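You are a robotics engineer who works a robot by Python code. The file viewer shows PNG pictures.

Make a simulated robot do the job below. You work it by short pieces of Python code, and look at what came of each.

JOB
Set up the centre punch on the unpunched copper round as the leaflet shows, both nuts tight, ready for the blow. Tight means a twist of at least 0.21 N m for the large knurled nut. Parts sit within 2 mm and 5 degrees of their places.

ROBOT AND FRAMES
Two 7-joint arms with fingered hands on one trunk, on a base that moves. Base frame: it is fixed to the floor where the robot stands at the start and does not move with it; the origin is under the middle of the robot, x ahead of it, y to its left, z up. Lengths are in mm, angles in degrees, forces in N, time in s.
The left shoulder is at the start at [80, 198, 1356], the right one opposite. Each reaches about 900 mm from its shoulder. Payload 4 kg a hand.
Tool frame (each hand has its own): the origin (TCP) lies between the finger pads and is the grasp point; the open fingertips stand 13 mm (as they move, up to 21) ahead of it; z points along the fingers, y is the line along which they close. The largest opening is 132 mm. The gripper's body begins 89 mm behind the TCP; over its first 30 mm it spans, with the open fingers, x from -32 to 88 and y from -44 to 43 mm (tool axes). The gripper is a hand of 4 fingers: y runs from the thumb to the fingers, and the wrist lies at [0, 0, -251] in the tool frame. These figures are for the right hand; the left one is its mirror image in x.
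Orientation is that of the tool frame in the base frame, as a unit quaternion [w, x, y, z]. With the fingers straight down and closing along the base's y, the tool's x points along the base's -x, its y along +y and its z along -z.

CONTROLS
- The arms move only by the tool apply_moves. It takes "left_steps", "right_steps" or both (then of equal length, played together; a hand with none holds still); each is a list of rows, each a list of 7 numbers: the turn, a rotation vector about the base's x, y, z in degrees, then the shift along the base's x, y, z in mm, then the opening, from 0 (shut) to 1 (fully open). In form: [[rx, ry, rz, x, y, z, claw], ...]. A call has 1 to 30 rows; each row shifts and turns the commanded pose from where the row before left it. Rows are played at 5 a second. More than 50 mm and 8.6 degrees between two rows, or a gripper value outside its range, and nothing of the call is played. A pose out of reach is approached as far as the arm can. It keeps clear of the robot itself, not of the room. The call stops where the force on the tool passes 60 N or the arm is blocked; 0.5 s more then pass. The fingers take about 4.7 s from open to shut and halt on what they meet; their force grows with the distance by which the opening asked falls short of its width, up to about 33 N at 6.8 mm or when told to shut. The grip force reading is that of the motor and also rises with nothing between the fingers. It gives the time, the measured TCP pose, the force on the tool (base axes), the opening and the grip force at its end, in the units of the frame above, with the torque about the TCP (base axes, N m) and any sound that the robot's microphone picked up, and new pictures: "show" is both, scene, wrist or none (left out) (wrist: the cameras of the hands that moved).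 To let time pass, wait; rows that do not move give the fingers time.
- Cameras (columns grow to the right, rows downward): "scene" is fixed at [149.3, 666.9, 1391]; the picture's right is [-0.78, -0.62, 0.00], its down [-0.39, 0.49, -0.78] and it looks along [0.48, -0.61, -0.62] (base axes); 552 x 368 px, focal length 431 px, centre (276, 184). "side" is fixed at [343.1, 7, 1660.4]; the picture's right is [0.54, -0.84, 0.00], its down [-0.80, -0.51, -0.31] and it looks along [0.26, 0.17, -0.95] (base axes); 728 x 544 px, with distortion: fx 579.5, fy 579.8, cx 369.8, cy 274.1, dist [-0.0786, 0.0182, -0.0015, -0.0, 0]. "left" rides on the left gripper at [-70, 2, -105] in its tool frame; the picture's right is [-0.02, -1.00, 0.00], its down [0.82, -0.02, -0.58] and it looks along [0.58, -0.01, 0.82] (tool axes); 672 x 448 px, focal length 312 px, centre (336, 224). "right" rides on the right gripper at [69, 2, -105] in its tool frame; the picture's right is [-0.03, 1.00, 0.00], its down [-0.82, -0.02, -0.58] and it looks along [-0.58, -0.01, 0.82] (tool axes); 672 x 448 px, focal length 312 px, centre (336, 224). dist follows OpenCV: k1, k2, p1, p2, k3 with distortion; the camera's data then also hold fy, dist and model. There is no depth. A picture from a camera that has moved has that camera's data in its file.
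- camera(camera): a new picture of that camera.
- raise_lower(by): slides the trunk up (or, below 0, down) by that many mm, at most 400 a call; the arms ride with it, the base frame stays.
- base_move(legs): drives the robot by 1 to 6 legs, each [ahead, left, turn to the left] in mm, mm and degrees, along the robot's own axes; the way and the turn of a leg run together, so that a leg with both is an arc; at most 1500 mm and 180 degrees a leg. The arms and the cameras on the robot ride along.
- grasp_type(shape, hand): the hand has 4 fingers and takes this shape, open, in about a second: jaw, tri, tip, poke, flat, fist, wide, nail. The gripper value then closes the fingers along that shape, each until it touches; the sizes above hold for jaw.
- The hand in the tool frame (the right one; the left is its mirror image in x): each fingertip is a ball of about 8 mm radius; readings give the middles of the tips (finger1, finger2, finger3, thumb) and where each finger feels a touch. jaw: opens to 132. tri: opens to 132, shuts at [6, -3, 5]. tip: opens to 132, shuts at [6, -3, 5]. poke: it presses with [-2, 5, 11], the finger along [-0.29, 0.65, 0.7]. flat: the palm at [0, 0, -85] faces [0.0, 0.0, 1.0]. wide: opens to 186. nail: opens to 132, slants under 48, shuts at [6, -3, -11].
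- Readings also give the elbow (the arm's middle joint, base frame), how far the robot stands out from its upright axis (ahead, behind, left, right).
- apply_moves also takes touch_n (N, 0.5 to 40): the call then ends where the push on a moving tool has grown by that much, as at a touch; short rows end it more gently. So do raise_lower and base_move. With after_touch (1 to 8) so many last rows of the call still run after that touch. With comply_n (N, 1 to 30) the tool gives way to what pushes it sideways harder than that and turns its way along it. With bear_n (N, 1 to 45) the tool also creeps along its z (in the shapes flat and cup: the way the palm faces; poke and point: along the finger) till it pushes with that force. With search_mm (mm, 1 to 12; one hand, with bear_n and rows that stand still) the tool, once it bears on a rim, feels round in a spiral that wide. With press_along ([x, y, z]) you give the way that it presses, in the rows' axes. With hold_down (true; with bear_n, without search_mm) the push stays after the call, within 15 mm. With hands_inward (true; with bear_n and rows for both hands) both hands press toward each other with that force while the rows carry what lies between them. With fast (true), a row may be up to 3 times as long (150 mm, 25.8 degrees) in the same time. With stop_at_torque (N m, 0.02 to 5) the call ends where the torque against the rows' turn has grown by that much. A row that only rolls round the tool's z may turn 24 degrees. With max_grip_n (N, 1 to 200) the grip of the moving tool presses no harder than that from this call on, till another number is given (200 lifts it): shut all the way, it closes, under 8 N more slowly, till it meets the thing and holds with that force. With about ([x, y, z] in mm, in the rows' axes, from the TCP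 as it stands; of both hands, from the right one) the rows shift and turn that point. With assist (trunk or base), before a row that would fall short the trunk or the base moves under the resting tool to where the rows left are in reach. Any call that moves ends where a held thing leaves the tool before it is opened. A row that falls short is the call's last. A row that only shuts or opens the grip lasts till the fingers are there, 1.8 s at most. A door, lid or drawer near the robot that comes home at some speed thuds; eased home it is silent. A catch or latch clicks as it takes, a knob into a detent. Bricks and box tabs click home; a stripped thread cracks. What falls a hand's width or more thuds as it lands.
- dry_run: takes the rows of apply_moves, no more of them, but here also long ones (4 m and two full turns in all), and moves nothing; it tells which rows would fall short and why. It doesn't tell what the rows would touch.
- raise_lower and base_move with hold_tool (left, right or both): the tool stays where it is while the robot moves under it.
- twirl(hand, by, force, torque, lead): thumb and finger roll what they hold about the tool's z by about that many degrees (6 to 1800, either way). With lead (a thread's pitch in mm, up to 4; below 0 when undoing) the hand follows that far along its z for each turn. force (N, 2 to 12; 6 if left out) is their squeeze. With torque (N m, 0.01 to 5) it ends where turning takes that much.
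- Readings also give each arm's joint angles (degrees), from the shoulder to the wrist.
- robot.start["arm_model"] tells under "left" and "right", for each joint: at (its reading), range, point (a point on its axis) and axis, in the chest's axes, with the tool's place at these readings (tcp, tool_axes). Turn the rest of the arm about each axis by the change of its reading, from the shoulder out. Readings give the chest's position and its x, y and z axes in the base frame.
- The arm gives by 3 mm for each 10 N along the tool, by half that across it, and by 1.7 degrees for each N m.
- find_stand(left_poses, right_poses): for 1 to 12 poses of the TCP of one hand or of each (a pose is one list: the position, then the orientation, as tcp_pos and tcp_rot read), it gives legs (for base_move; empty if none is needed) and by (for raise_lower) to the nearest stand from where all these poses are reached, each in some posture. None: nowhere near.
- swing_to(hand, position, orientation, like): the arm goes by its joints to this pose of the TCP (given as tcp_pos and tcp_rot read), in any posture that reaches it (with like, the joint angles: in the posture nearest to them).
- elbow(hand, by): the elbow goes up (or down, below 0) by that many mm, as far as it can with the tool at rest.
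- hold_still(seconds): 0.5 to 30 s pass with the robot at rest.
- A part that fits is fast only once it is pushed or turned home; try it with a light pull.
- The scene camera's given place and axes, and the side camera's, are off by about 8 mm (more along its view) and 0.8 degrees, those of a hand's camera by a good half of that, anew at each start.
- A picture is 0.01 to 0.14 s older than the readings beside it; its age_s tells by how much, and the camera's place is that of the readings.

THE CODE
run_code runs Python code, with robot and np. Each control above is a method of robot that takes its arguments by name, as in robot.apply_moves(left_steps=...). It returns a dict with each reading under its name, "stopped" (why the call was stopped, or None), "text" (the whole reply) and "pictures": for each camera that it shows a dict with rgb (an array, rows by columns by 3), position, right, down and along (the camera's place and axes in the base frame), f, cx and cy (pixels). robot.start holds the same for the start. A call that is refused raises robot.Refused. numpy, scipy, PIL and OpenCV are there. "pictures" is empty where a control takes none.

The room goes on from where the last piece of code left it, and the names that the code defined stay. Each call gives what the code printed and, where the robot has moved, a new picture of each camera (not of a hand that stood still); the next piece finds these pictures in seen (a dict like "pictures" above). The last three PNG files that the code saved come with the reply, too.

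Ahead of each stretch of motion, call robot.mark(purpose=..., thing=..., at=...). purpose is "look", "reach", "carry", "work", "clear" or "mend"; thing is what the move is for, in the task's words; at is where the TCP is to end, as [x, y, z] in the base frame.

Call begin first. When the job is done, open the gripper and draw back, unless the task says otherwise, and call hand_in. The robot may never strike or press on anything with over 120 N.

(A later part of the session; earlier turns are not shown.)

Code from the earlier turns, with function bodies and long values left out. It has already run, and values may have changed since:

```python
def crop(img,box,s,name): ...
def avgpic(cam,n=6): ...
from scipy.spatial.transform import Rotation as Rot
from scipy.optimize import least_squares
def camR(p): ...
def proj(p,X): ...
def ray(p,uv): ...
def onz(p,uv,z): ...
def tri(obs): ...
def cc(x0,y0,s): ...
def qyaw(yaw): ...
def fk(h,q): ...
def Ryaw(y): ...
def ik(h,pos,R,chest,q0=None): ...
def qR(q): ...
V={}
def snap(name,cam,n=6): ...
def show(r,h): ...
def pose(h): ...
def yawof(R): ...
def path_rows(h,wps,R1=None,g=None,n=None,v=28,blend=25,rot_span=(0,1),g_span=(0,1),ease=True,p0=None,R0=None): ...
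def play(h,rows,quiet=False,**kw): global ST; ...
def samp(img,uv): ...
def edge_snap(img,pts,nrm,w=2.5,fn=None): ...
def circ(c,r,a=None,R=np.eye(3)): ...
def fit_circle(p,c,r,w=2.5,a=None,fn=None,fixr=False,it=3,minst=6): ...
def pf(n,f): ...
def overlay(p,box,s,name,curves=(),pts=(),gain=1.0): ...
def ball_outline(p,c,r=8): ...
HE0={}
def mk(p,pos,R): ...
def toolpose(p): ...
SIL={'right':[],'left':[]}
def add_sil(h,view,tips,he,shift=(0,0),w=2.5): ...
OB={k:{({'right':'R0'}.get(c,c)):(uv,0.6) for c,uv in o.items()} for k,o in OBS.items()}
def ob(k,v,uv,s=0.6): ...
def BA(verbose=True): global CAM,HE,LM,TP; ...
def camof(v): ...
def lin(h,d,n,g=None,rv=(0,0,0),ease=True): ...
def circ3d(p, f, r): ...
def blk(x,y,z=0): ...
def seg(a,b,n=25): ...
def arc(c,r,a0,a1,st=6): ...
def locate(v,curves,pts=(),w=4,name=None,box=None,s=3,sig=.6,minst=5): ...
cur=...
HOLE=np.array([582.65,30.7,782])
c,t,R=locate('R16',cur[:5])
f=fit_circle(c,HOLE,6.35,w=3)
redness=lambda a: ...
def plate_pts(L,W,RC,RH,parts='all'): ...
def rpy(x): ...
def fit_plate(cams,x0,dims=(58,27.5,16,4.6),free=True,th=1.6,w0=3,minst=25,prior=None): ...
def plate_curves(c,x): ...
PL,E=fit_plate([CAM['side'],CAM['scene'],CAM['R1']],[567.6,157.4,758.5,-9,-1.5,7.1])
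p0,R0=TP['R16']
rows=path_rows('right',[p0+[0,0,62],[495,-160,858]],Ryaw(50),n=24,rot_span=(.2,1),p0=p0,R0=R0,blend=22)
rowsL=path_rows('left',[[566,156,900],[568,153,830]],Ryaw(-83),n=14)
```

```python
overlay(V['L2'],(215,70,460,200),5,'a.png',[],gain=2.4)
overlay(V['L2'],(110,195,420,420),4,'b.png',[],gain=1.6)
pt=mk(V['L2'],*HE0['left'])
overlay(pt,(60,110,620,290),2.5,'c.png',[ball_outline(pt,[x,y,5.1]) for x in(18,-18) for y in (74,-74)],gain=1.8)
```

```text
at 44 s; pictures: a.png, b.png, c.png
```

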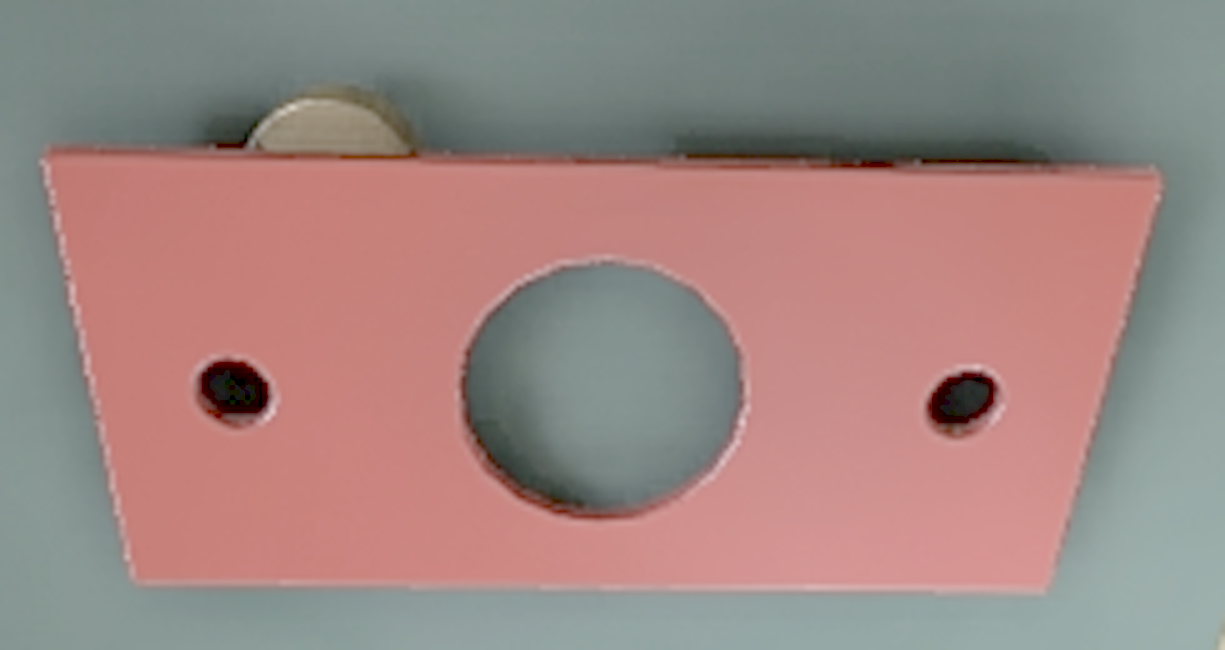

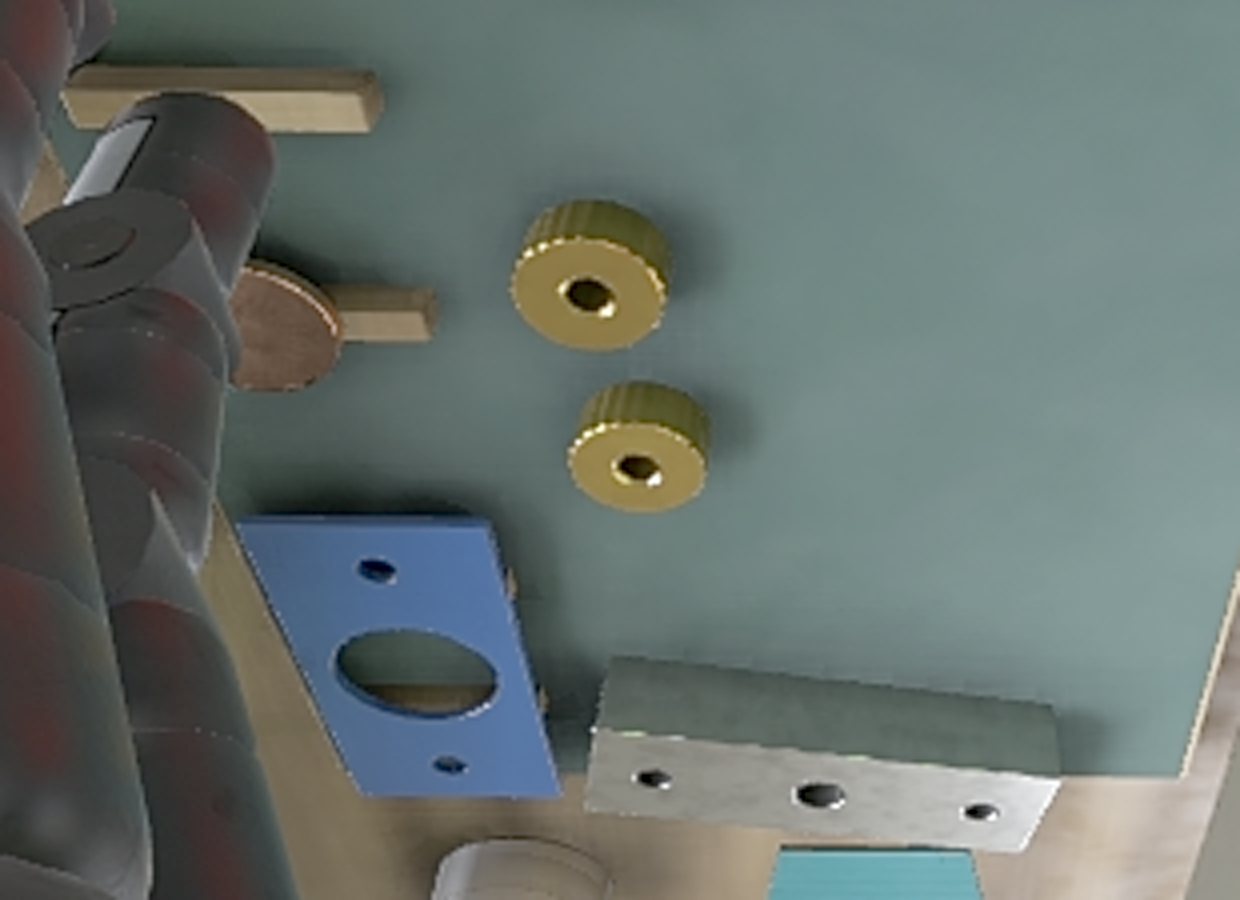

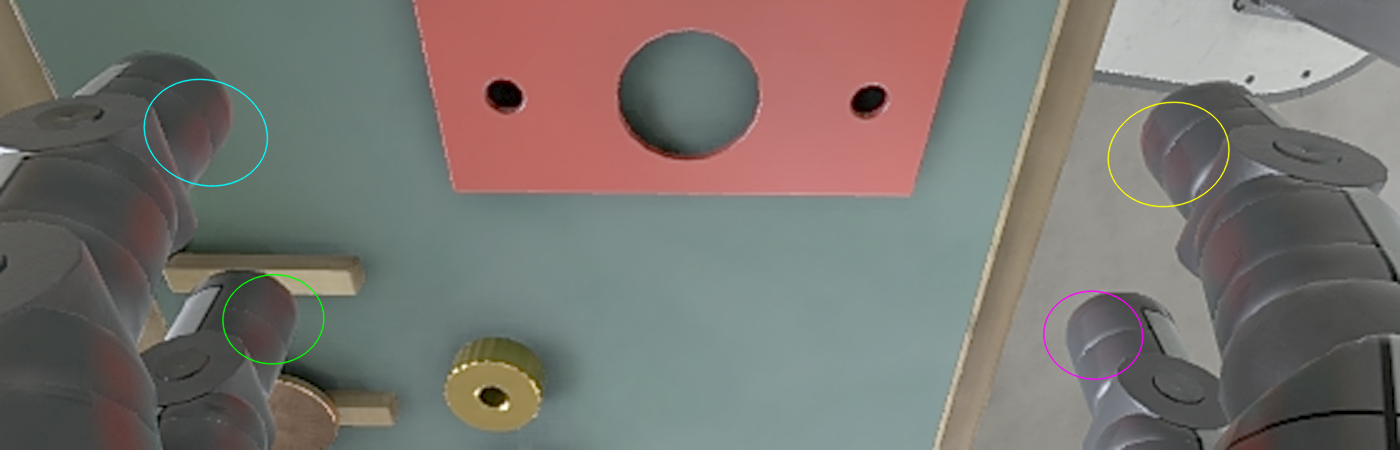

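```python
lc=cc(60,110,2.5)
tp_=np.array([[-18,74,5.1],[18,74,5.1],[-18,-74,5.1],[18,-74,5.1]]); uv_=np.array([lc(164,109),lc(244,318),lc(1207,138),lc(1120,340)])
def he_(x): return (HE0['left'][0]+x[:3],Rot.from_rotvec(np.radians(x[3:])).as_matrix()@HE0['left'][1])
s=least_squares(lambda x:np.r_[(proj(mk(V['L2'],*he_(x)),tp_)-uv_).ravel(),x[3:]/.5],np.zeros(6)); print(s.x,s.fun)
SIL['left']=[]
for v in ['L0','L1b','L2']: a=add_sil('left',v,tp_,he_(s.x),w=2.5)
la=cc(215,70,5); lb=cc(110,195,4); l1=cc(390,0,10)
for k,uv in dict(redF=(236,392),redN=(965,402),redC=(604,393),rFR=(42,159),rNR=(1163,181),rFL=(132,583),rNL=(1047,593)).items(): ob(k,'L2',la(*uv),.4)
for k,uv in dict(nutR=(589,295),nutL=(637,468),barF=(653,779),barC=(820,795),barN=(980,812),blueR=(377,571),blueL=(449,765)).items(): ob(k,'L2',lb(*uv),.4)
ob('redN','L1b',l1(390,430)); ob('rNL','L1b',l1(103,630)); ob('rNR','L1b',l1(663,587)); ob('barN','L1b',(160,59)); ob('barC','L1b',(148.5,7)); ob('studN','L1b',(601,37),1)
for k in ('rFR','rNR','rFL','rNL'):
    for v in ('scene','side','R1'):
        if v in OB[k]: OB[k][v]=(OB[k][v][0],1.2)
r17=cc(200,220,4)
for k,uv in dict(hole=(811,499),studF=(686,707),studN=(1003,575),punch=(485,590),bFR=(531,537),matFR=(152,497),redF=(966,657),rFR=(877,660),rFL=(973,696)).items(): ob(k,'R17',r17(*uv),.6)
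import inspect
BA()
PL,E=fit_plate([CAM['side'],CAM['scene'],CAM['R1'],CAM['L2'],CAM['L1b']],PL[:6],PL[6:],th=2)
print((np.array([[58,27,0],[58,-27,0],[-58,-27,0],[-58,27,0]])@rpy(PL[3:6]).T+PL[:3]))
overlay(CAM['L2'],(215,70,460,200),5,'a.png',plate_curves(CAM['L2'],PL),E[3][0][E[3][2]],gain=1.4)
pt=mk(V['L2'],*HE['left'])
overlay(pt,(60,110,620,290),2.5,'c.png',[ball_outline(pt,[x,y,5.1]) for x in(18,-18) for y in (74,-74)],a,gain=1.8)
```

```text
[ 6.9  -0.47  7.2  -0.19 -0.33 -0.19] [ 0.25  1.07 -0.84 -1.    0.19  0.88  0.32 -1.33 -0.38 -0.66 -0.38]
HE [ 1.12 -0.28 -0.65  0.45  0.15  0.2   6.86 -0.76  6.56 -0.25 -0.46 -0.16 -0.05]
L1b [ 0.08  0.14 -0.13  0.02  0.01 -0.12] rms px 0.47
L2 [-0.09  0.46  0.25  0.07 -0.01  0.15] rms px 0.09
R0 [ 0.15 -0.07  0.11 -0.   -0.05 -0.01] rms px 0.26
R1 [ 0.22  0.06 -0.1  -0.   -0.02  0.04] rms px 0.34
R17 [ 0.12 -0.01  0.21 -0.01 -0.04 -0.01] rms px 0.72
R2 [-0.36 -0.63  0.14 -0.03 -0.   -0.  ] rms px 0.06
R3 [-0.05 -0.03 -0.24 -0.02  0.01 -0.01] rms px 0.04
R6 [ 0.06  0.04 -0.33  0.02  0.02  0.03] rms px 0.13
scene [ 0.62  2.4   0.73  0.07  0.38 -0.24] rms px 0.35
side [ 3.42  1.39 -3.32 -0.11 -0.5   0.01] rms px 0.31
die [717.7  28.7 762. ]; cup [671.2 -39.5 761.2]; punch [628.3 -34.1 815. ]; hole [582.2  30.2 781.4]; studF [624.4  30.7 816.8]; studN [540.4  30.5 817. ]; bFL [646.8  66.1 781.9]; bFR [647.5  -3.6 781.2]; bNL [517.6  64.7 781. ]; bNR [517.9  -4.4 780.4]; bNLbot [517.3  64.4 752.9]; matFR [750.4 -51.5 748.3]; redF [609.9 161.3 758. ]; redN [526.6 150.8 754.6]; redC [568.4 155.9 755.3]; rFR [628.9 137.3 762.8]; rNR [514.3 122.6 759.1]; rNL [507.6 175.7 750.3]; rFL [622.7 189.4 755.4]; cu [674.7 273.7 757.8]; nutL [601.2 301.7 759. ]; nutR [611.5 254.6 758.8]; barF [592.3 410.5 766.9]; barC [549.7 412.6 766.7]; barN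 [507.8 414.8 766.6]; blueR [657.6 347.2 757.9]; blueL [646.4 430.8 757.2]
plate [568.41 156.57 757.08  -9.56  -2.04   7.09  57.85  26.86  16.49   4.29] rms 0.42 [104, 104, 70, 96, 45]
[[622.81 190.17 754.67]
 [629.06 137.29 763.63]
 [514.02 122.98 759.5 ]
 [507.77 175.86 750.54]]
at 44 s; pictures: a.png, c.png
```

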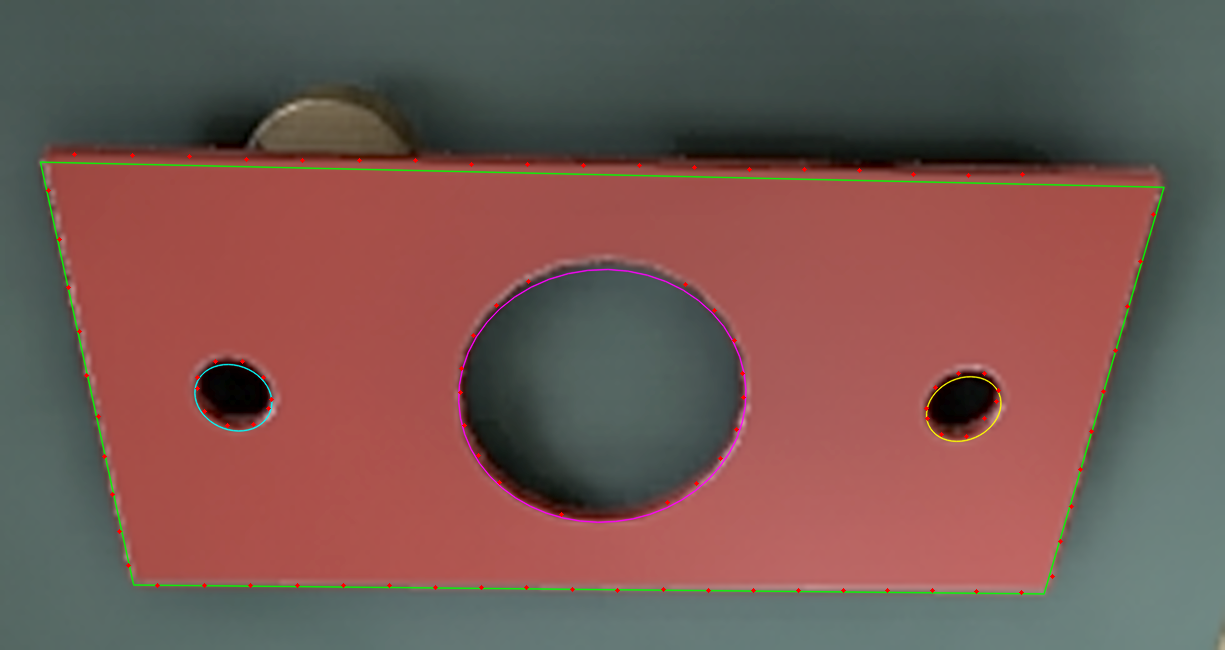

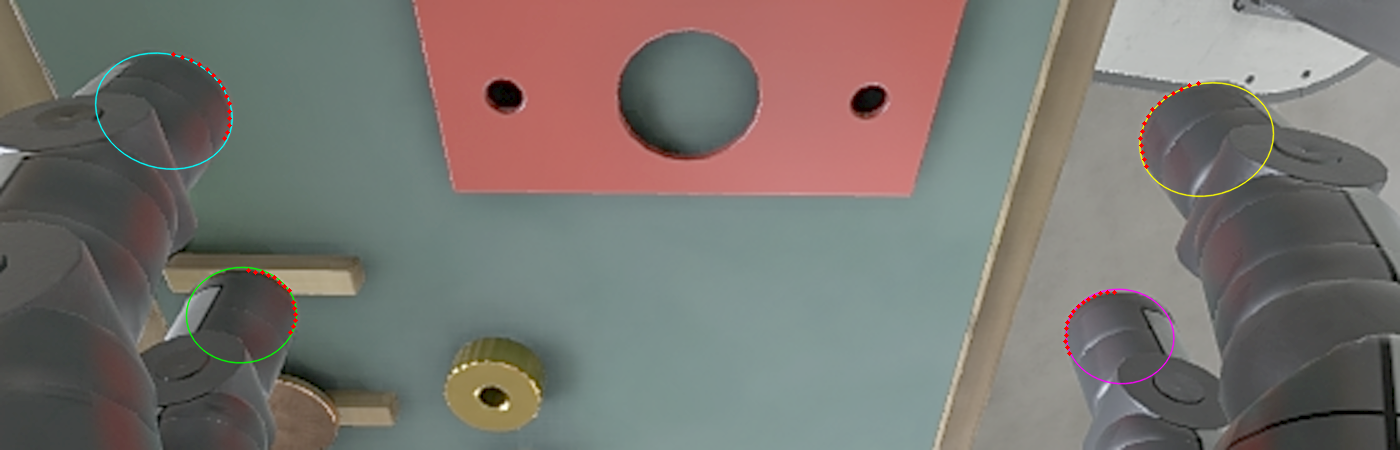

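```python
DIM=np.array([58,27,16.5,4.3])
def plate_pnp(c,obs,x0):
    M={'F':[42,0,0],'N':[-42,0,0],'C':[0,0,0],'FR':[58,-27,0],'NR':[-58,-27,0],'FL':[58,27,0],'NL':[-58,27,0]}
    P=np.array([M[k] for k in obs],float);U=np.array(list(obs.values()))
    s=least_squares(lambda x:(proj(c,P@rpy(x[3:]).T+x[:3])-U).ravel(),x0); print('pnp',s.x,'rms %.2f'%np.sqrt(np.mean(s.fun**2))); return s.x
x=plate_pnp(CAM['L2'],{k:la(*uv) for k,uv in dict(F=(236,392),N=(965,402),C=(604,394),FR=(42,159),NR=(1163,181),FL=(132,583),NL=(1047,593)).items()},PL[:6])
x2,E=fit_plate([CAM['L2']],x,DIM,free=False,th=0,w0=1.5)
Rp=rpy(x2[3:6]); ctr=x2[:3]+Rp@[0,-5,-1.2+1.75]
Rg=rpy([-5,-0.5,x2[5]])@Ryaw(-90)
tgt=ctr-Rg@[0,0,5.1]; print(tgt,TP['L2'][0])
rows=path_rows('left',[tgt+[0,0,35],tgt+[0,0,12]],Rg,g=126/132,n=6,p0=TP['L2'][0],R0=TP['L2'][1])
play('left',rows); snap('L3','left',8)
c=camof('L3'); x3,E=fit_plate([c],x2[:6],DIM,free=False,th=0,w0=5)
t,R=toolpose(V['L3']); Rp=rpy(x3[3:6])
print(t); print('tips in plate frame',(np.array([[a,b,5.1] for a in(-18,18) for b in(66,-66)])@R.T+t-x3[:3])@Rp)
overlay(c,(120,60,560,270),3,'a.png',plate_curves(c,x3),E[0][0][E[0][2]],gain=1.6)
```

```text
pnp [568.37 156.26 756.29  -8.95  -1.99   7.19] rms 0.43
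plate [568.54 156.12 756.78  -8.33  -1.94   7.2   58.    27.    16.5    4.3 ] rms 0.26 [101]
[569.01 151.72 763.12] [569.58 151.66 829.08]
stopped None
  clock: 45.8
  left_tcp_pos: [568.1, 151.3, 776.7]
  left_tcp_rot: [0.038, 0.663, 0.747, -0.024]
  left_ft_force: [0.5, 0.5, 0.0]
  left_torque: [0.03, 0.01, 0.0]
  left_gripper_width: 126.5
  left_grasp_force: 0.1
  left_fingertips: [[-17.2, 72.4, 4.9], [17.5, 72.0, 5.6], [17.7, -71.1, 5.8], [-16.9, -71.1, 5.1]]
  left_joint angles: [-14.1, -18.8, 38.4, 73.2, 39.7, -109.6, 56.2]
  left joints allow a turn about the tool's z of: [230.0, -120.0]
  chest position: [148.2, 60.3, 1352.9]
plate [567.75 155.68 757.33  -8.48  -1.88   7.15  58.    27.    16.5    4.3 ] rms 0.27 [95]
[567.32 151.72 776.55]
tips in plate frame [[ 65.55 -24.51  11.1 ]
 [-66.43 -24.15  13.48]
 [ 65.68  11.42  13.26]
 [-66.3   11.78  15.63]]
at 46 s; pictures: scene, left, side, a.png
```

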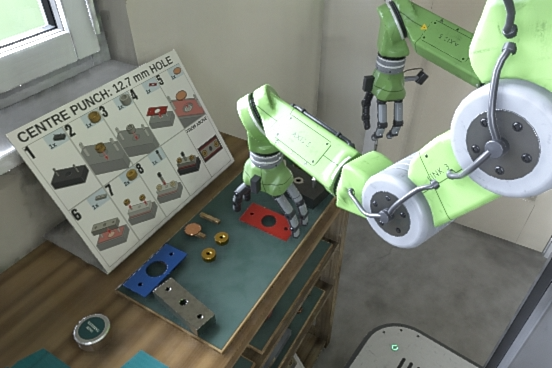

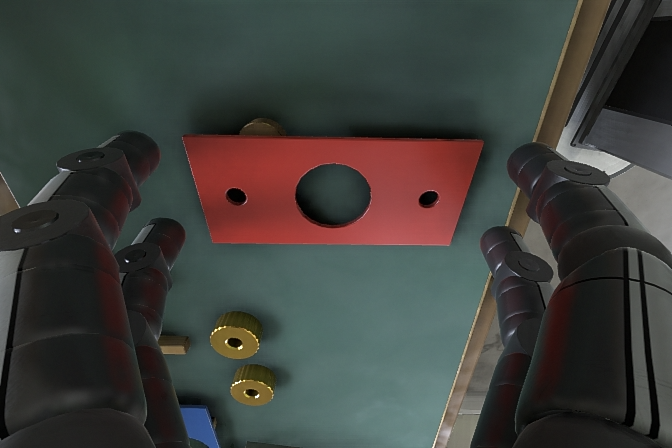

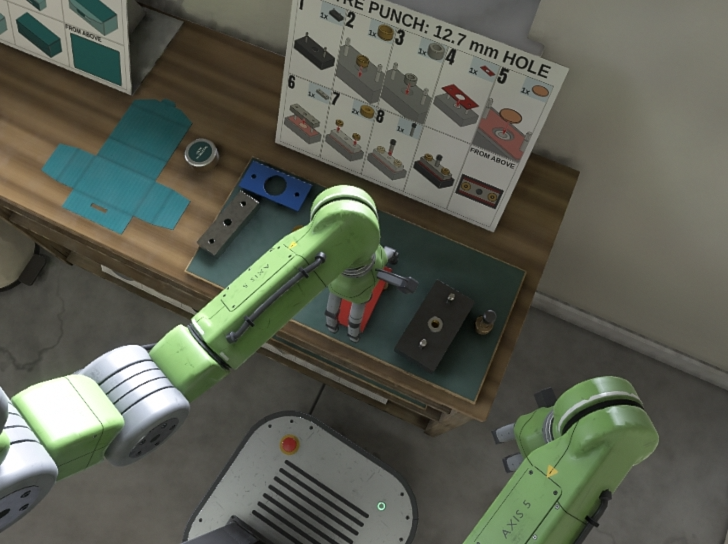

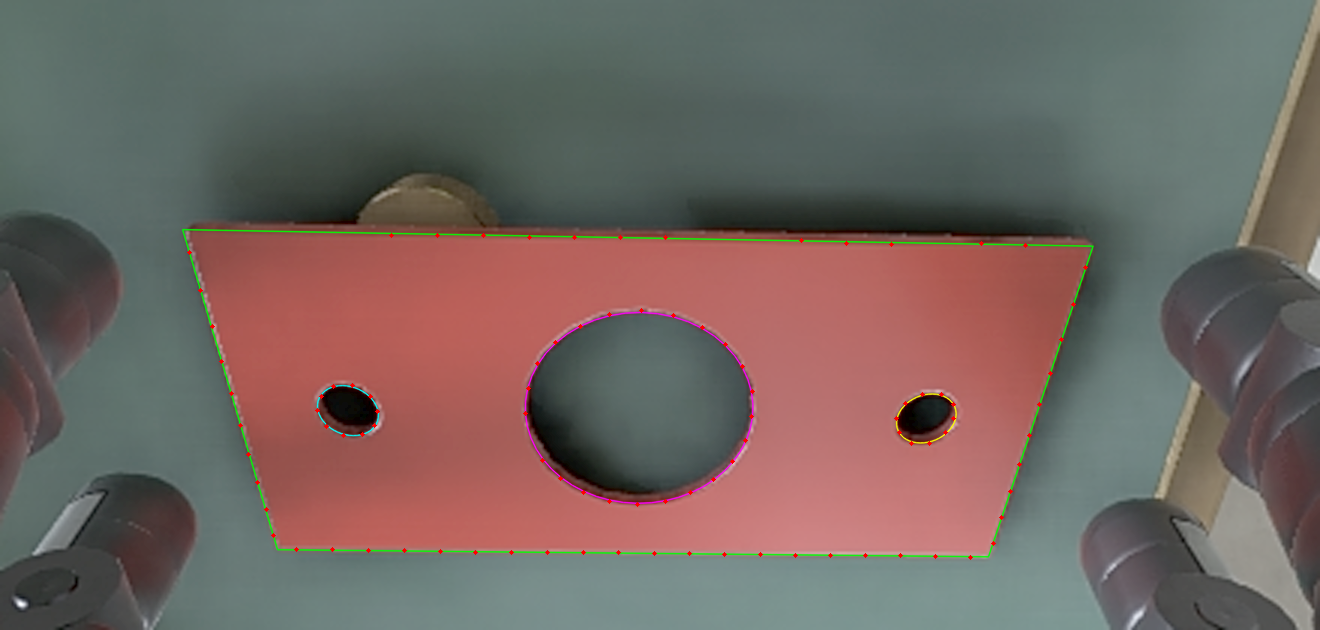

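```python
g=121/132
rows=[[0,0,0,.3,-.4,-4,g],[0,0,0,.2,-.3,-4,g],[0,0,0,0,0,-2.5,g]]+[[0,0,0,0,0,-1.2,g]]*4
play('left',rows,touch_n=2); snap('L4','left',8)
c=camof('L4'); x3,E=fit_plate([c],x2[:6],DIM,free=False,th=0,w0=5)
t,R=toolpose(V['L4']); Rp=rpy(x3[3:6])
print(t); print('tips in plate frame',(np.array([[a,b,5.1] for a in(-18,18) for b in(66,-66)])@R.T+t-x3[:3])@Rp)
overlay(c,(120,60,560,290),3,'a.png',plate_curves(c,x3),E[0][0][E[0][2]],gain=1.6)
```

```text
stopped stopped in row 3 (left hand): the force on the tool changed by as much as was asked; the commanded pose now lies on the row's line, as far along as the tool got
  clock: 46.9
  left_tcp_pos: [567.2, 151.8, 773.1]
  left_tcp_rot: [0.039, 0.664, 0.746, -0.023]
  left_ft_force: [0.4, -0.5, 0.1]
  left_torque: [0.01, -0.03, -0.05]
  left_gripper_width: 110.1
  left_grasp_force: 5.1
  left_fingertips: [[-18.3, 57.3, 7.5], [17.8, 57.4, 6.9], [17.3, -58.2, 8.5], [-18.4, -59.0, 7.1]]
  left_touch: [-, [18.7, 51.6, 10.6], -, -]
  left_joint angles: [-14.3, -18.5, 37.9, 72.7, 39.2, -108.6, 55.8]
  left joints allow a turn about the tool's z of: [230.0, -120.0]
  chest position: [148.4, 60.3, 1352.9]
  stopped in row 3 (left hand): the force on the tool changed by as much as was asked; the commanded pose now lies on the row's line, as far along as the tool got
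plate [563.27 155.57 758.23  -4.71  -2.23   6.48  58.    27.    16.5    4.3 ] rms 0.39 [39]
[566.88 150.79 771.81]
tips in plate frame [[ 69.56 -23.85   6.53]
 [-62.41 -24.71   9.48]
 [ 69.32  12.15   6.28]
 [-62.65  11.28   9.23]]
at 47 s; pictures: scene, left, side, a.png
```

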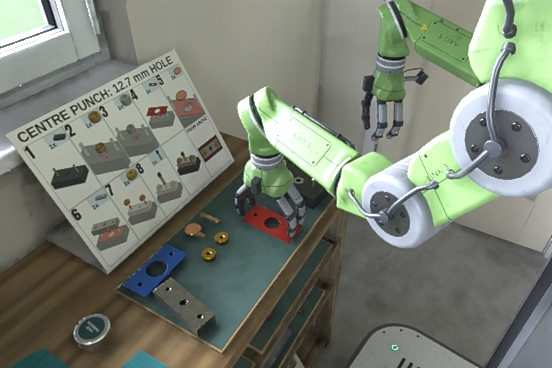

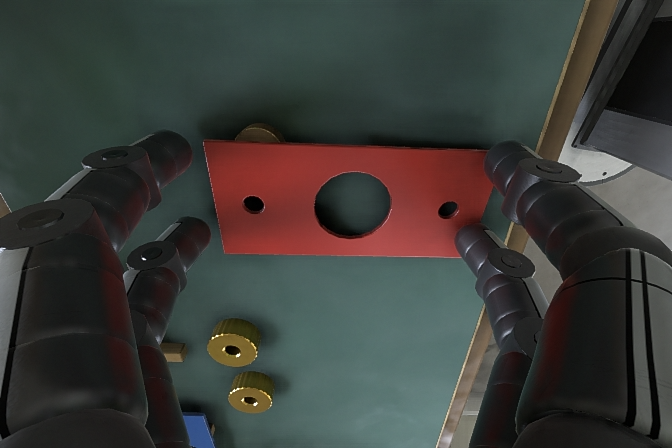

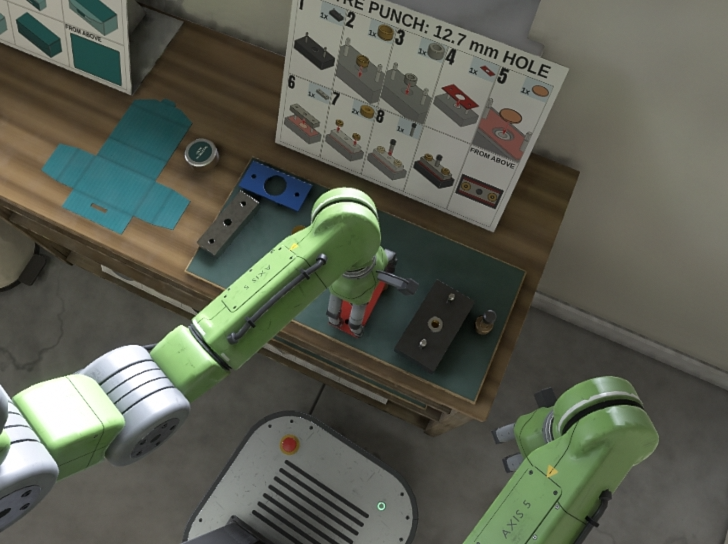

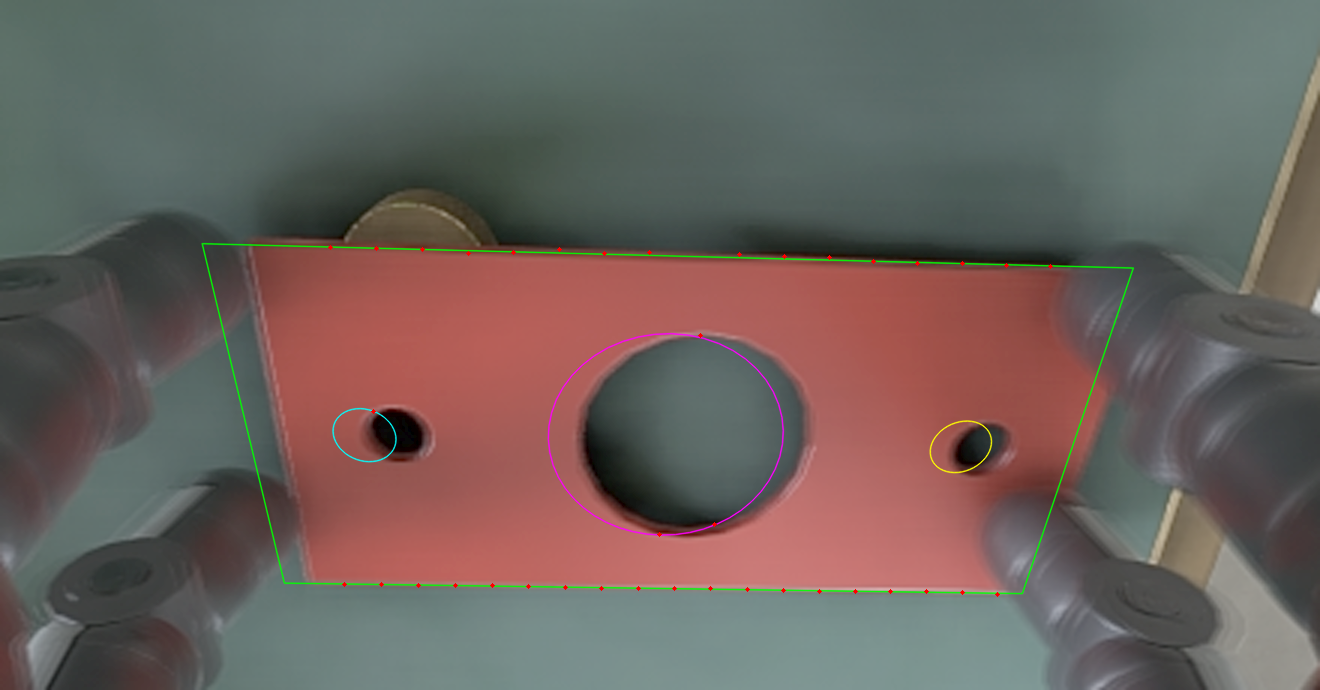

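```python
ST=robot.hold_still(seconds=0.5); show(ST,'left')
snap('L4','left',8); print(V['L4']['std'])
c=camof('L4')
x=plate_pnp(c,dict(F=(254,205),N=(448,210),C=(353,206),FR=(203,140),FL=(223,253)),x2[:6])
x3,E=fit_plate([c],x,DIM,free=False,th=0,w0=2.5)
t,R=toolpose(V['L4']); Rp=rpy(x3[3:6])
print(t); print('tips in plate frame',(np.array(ST['left_fingertips'])@R.T+t-x3[:3])@Rp)
print((np.array([[58,27,0],[58,-27,0],[-58,-27,0],[-58,27,0]])@Rp.T+x3[:3]))
pt=mk(V['L4'],*HE['left'])
overlay(c,(120,60,560,290),3,'a.png',plate_curves(c,x3)+[ball_outline(pt,q) for q in ST['left_fingertips']],E[0][0][E[0][2]],gain=1.6)
snap('R18','right',8); overlay(V['R18'],(380,320,480,430),9,'b.png',gain=1.6)
```

```text
stopped None
  clock: 47.9
  left_tcp_pos: [567.1, 151.9, 773.1]
  left_tcp_rot: [0.039, 0.664, 0.746, -0.023]
  left_ft_force: [0.1, 0.2, -0.1]
  left_mean force: [0.1, 0.02, -0.16]
  left_torque: [0.01, -0.03, 0.01]
  left_gripper_width: 121.1
  left_grasp_force: 0.1
  left_fingertips: [[-18.9, 68.2, 5.0], [17.7, 68.8, 5.1], [17.8, -69.0, 4.8], [-18.3, -69.0, 5.2]]
  left_joint angles: [-14.2, -18.5, 37.9, 72.7, 39.2, -108.6, 55.8]
  chest position: [148.3, 60.3, 1352.9]
3.259549617767334
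pnp [558.25 155.93 756.08  -5.23  -4.74   4.75] rms 0.47
plate [558.54 156.1  756.52  -4.46  -3.31   5.53  58.    27.    16.5    4.3 ] rms 0.28 [92]
[566.84 150.87 771.85]
tips in plate frame [[ 77.03 -24.42   6.85]
 [ 76.72  12.18   6.34]
 [-60.93   8.91  12.08]
 [-60.04 -27.19  12.06]]
[[613.7  188.49 757.77]
 [618.65 134.88 761.96]
 [503.38 123.71 755.28]
 [498.43 177.32 751.08]]
at 48 s; pictures: scene, left, side, a.png, b.png
```

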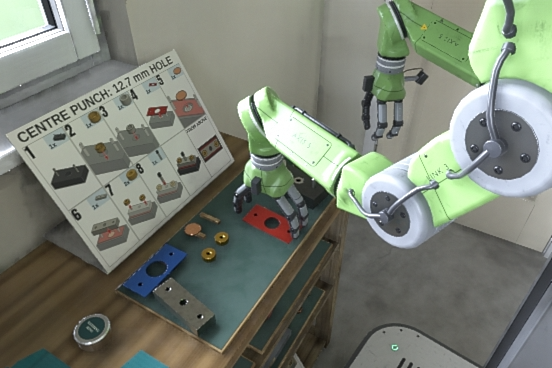

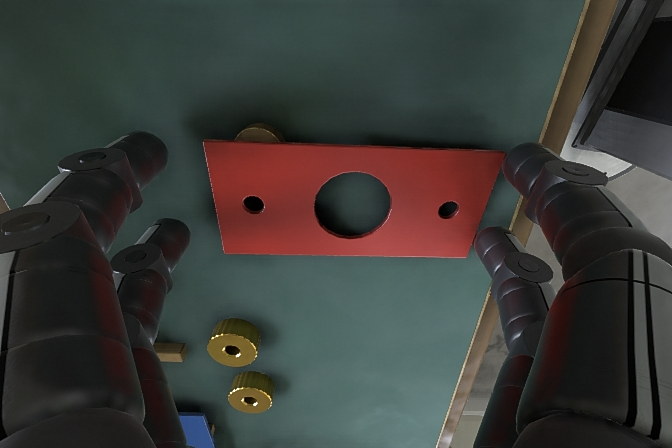

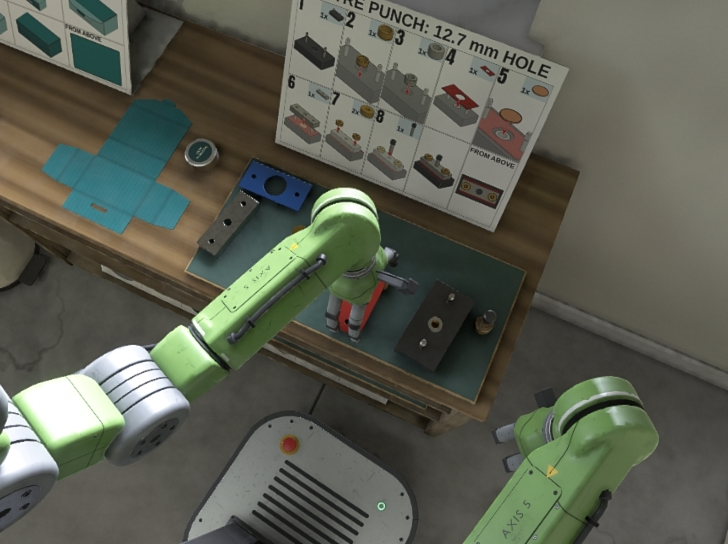

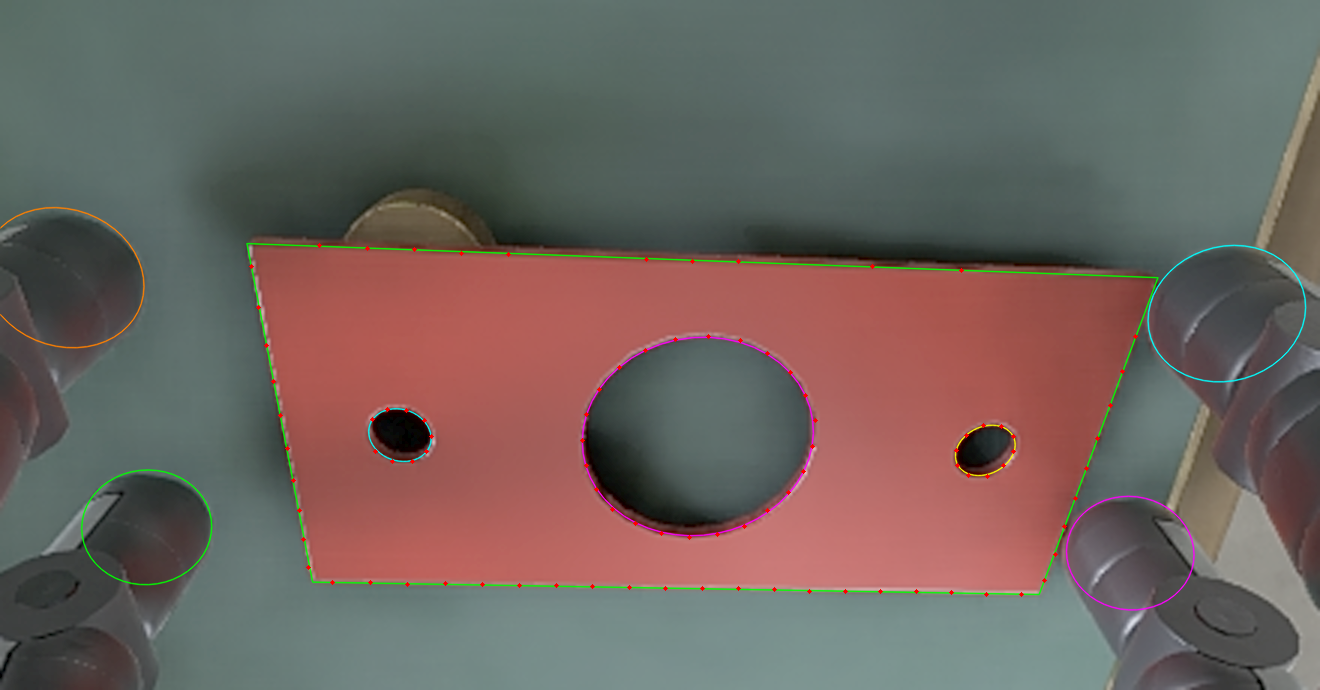

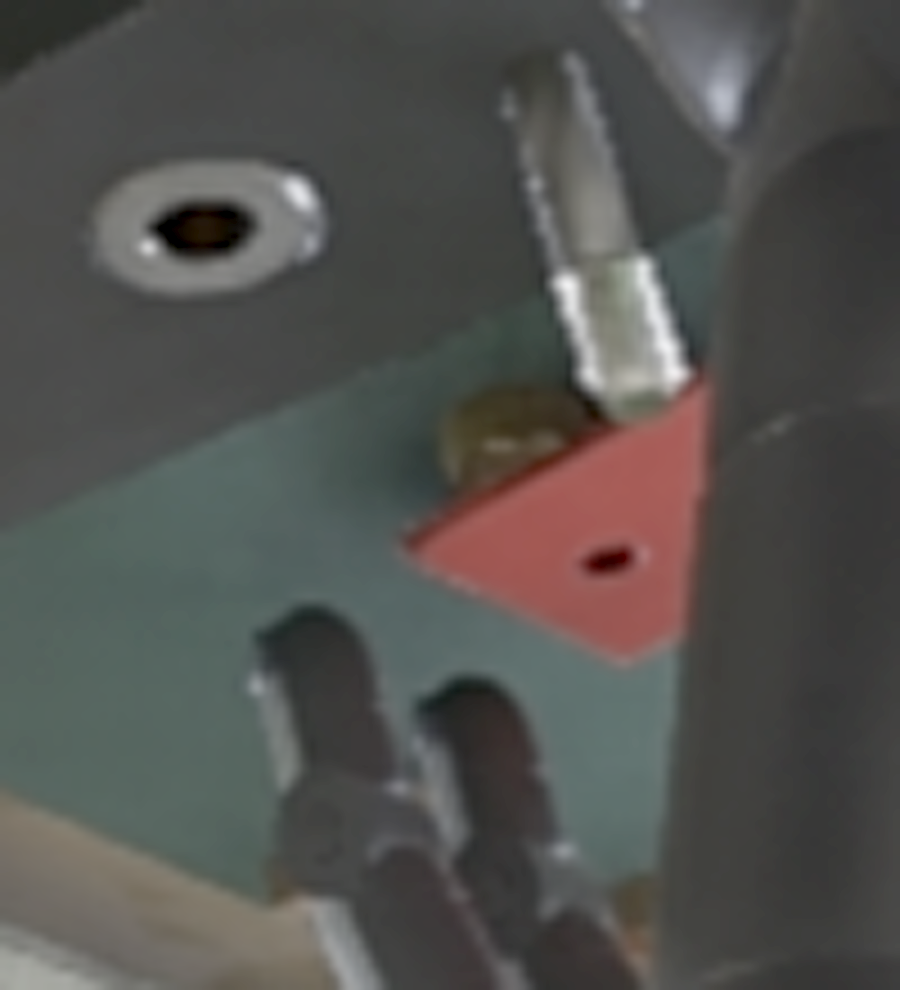

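```python
for v,uv in [('L3',(262,135)),('L4',(258,141))]:
    cq=camof(v); f=fit_circle(cq,onz(cq,uv,757.3),10.5,w=2,a=np.arange(-83-50,-83+50,5),fn=lambda a:-a[...,0],minst=2); pf(v,f); print((f['c']-x3[:3])@Rp)
overlay(cq,(220,110,300,160),12,'a.png',[proj(cq,circ(f['c'],f['r'])),proj(cq,circ(f['c']-[0,0,8.7],f['r']))],f['e'],gain=1.8)
MAT=748.6
ctr=x3[:3]+Rp@[33,-10,0]; ctr[2]=MAT+10.7
Rg=rpy([0,-4,4])@Ryaw(0); tgt=ctr-Rg@[0,0,5.1]; print(tgt)
p0,R0=toolpose(V['L4'])
rows=path_rows('left',[p0+[0,0,24],tgt+[0,0,32],tgt+[0,0,16]],Rg,g=82/132,n=18,rot_span=(.12,.9),g_span=(.2,.8),p0=p0,R0=R0,blend=12)
print(np.linalg.norm(np.array(rows)[:,:3],axis=1).max())
ex=[[0,0,0,0,0,70,.4],[0,5,-3.5,25,-118,0,.4],[0,0,0,0,0,-50,.4]]
print(robot.dry_run(left_steps=rows+ex)['text'])
for p,R_ in [(tgt,Rg),([615,31,845],rpy([0,1.5,.5])@Ryaw(0))]: print(ik('left',np.array(p),R_,np.array(ST['chest position']),ST['left_joint angles']))
```

```text
Traceback (most recent call last):
  File "code39", line 3, in <module>
    cq=camof(v); f=fit_circle(cq,onz(cq,uv,757.3),10.5,w=2,a=np.arange(-83-50,-83+50,5),fn=lambda a:-a[...,0],minst=2); pf(v,f); print((f['c']-x3[:3])@Rp)
                   ~~~~~~~~~~^^^^^^^^^^^^^^^^^^^^^^^^^^^^^^^^^^^^^^^^^^^^^^^^^^^^^^^^^^^^^^^^^^^^^^^^^^^^^^^^^^^^^^^^^
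  File "code11", line 27, in fit_circle
    s=least_squares(lambda x:np.r_[np.hypot(W[:,0]-x[0],W[:,1]-x[1])-(r if fixr else x[2]),1e-4*(x[2]-r)],[c[0],c[1],r],loss='soft_l1',f_scale=.15)
  File "code11", line 27, in <lambda>
    s=least_squares(lambda x:np.r_[np.hypot(W[:,0]-x[0],W[:,1]-x[1])-(r if fixr else x[2]),1e-4*(x[2]-r)],[c[0],c[1],r],loss='soft_l1',f_scale=.15)
                                            ~^^^^^
IndexError: too many indices for array: array is 1-dimensional, but 2 were indexed
at 48 s; pictures: none, as the robot has not moved
```

```python
l4=cc(120,60,3)
for v,U in [('L3',[(358,220),(375,200),(420,187),(455,196),(484,223)]),('L4',[(343,240),(365,215),(410,203),(450,213),(480,243)])]:
    cq=camof(v); W=np.array([onz(cq,l4(*u),757.3) for u in U])
    s=least_squares(lambda x:np.hypot(W[:,0]-x[0],W[:,1]-x[1])-x[2],[*(W.mean(0)[:2]+[0,7]),10]); print(v,s.x,(np.r_[s.x[:2],757.3]-x3[:3])@Rp)
MAT=748.6
ctr=x3[:3]+Rp@[33,-10,0]; ctr[2]=MAT+10.7
Rg=rpy([0,-4,4])@Ryaw(0); tgt=ctr-Rg@[0,0,5.1]; print(tgt)
p0,R0=toolpose(V['L4'])
rows=path_rows('left',[p0+[0,0,24],tgt+[0,0,32],tgt+[0,0,16]],Rg,g=82/132,n=18,rot_span=(.12,.9),g_span=(.2,.8),p0=p0,R0=R0,blend=12)
print(np.linalg.norm(np.array(rows)[:,:3],axis=1).max())
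ex=[[0,0,0,0,0,70,.4],[0,5,-3.5,25,-118,0,.4],[0,0,0,0,0,-50,.4]]
print(robot.dry_run(left_steps=rows+ex)['text'])
for p,R_ in [(tgt,Rg),([615,31,845],rpy([0,1.5,.5])@Ryaw(0))]: print(ik('left',np.array(p),R_,np.array(ST['chest position']),ST['left_joint angles']))
```

```text
L3 [599.26 137.88   9.92] [ 38.76 -21.88  -3.17]
L4 [598.86 138.33  10.3 ] [ 38.4  -21.4   -3.11]
[591.89 149.33 764.39]
7.9910540302393045
every row is in reach
left fingertips at the last pose, as now bent (base frame): [[635.0, 100.0, 796.0], [599.0, 100.0, 797.0], [600.0, -38.0, 796.0], [636.0, -37.0, 796.0]]
(array([ -17.52,  -15.92,   41.68,   63.27,   30.73, -103.04,  143.77]), np.float64(0.0029160280210231903))
(array([ -29.88,   -1.48,   51.59,   44.92,   41.  , -118.77,  160.67]), np.float64(0.0037501754582135284))
at 48 s; pictures: scene, side
```

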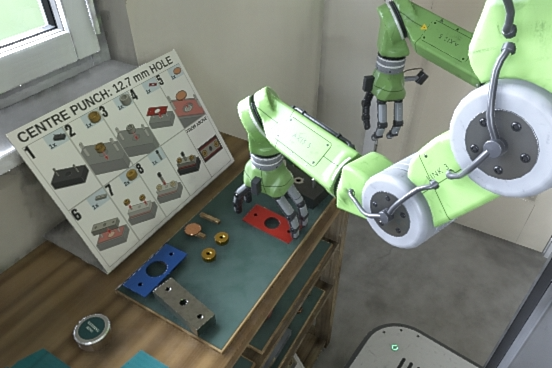

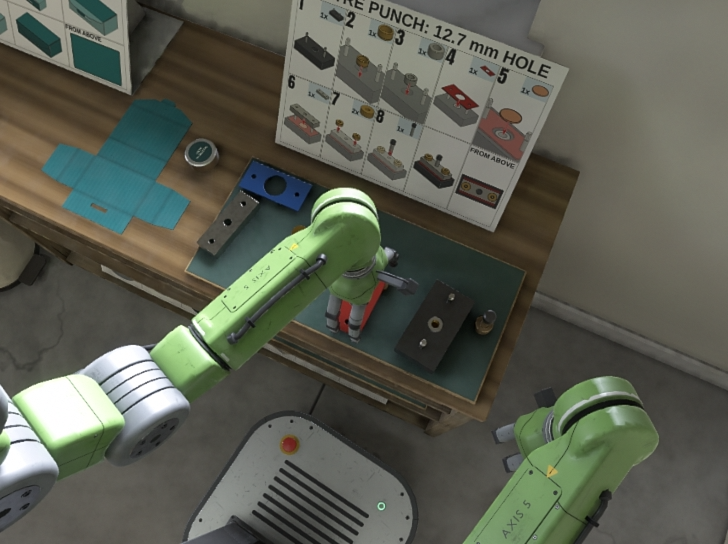

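```python
ctr=x3[:3]+Rp@[34,-6,0]; ctr[2]=MAT+10.6
Rg=rpy([0,-4,4])@Ryaw(0); tgt=ctr-Rg@[0,0,5.1]; print(tgt)
rows=path_rows('left',[p0+[0,0,20],tgt+[0,0,28],tgt+[0,0,17]],Rg,g=76/132,n=18,rot_span=(.12,.9),g_span=(.25,.8),p0=p0,R0=R0,blend=10)
robot.mark(purpose='mend',thing='red plate',at=[float(v) for v in tgt])
play('left',rows); snap('L5','left',8)
c=camof('L5'); x5,E=fit_plate([c],x3[:6],DIM,free=False,th=0,w0=6)
t,R=toolpose(V['L5']); Rp=rpy(x5[3:6])
print(t); print('tips in plate frame',(np.array([[a,b,5.1] for a in(-18,18) for b in(46,-46)])@R.T+t-x5[:3])@Rp)
print((np.array([[58,27,0],[58,-27,0],[-58,-27,0],[-58,27,0]])@Rp.T+x5[:3]))
overlay(c,(160,80,520,350),3.5,'a.png',plate_curves(c,x5),E[0][0][E[0][2]],gain=1.6)
```

```text
[592.52 153.39 764.29]
stopped None
  clock: 51.6
  left_tcp_pos: [593.0, 152.5, 783.3]
  left_tcp_rot: [0.034, -0.036, 0.999, 0.002]
  left_ft_force: [-0.4, 0.6, 0.7]
  left_torque: [-0.02, 0.0, -0.01]
  left_gripper_width: 76.1
  left_grasp_force: 0.1
  left_fingertips: [[-18.3, 45.8, 4.5], [18.1, 46.5, 5.0], [17.8, -46.0, 4.8], [-18.3, -46.3, 4.7]]
  left_joint angles: [-16.9, -19.1, 47.9, 62.1, 31.9, -105.5, 144.4]
  left joints allow a turn about the tool's z of: [320.0, -30.0]
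  chest position: [148.4, 60.2, 1352.9]
plate [559.55 155.93 757.6   -4.    -3.3    5.5   58.    27.    16.5    4.3 ] rms 0.36 [103]
[593.22 152.54 782.89]
tips in plate frame [[ 53.73  37.57  21.06]
 [ 51.56 -54.19  14.74]
 [ 17.75  38.45  20.72]
 [ 15.57 -53.31  14.4 ]]
[[614.71 188.3  759.05]
 [619.66 134.66 762.82]
 [504.38 123.56 756.14]
 [499.44 177.2  752.38]]
at 52 s; pictures: scene, left, side, a.png
```

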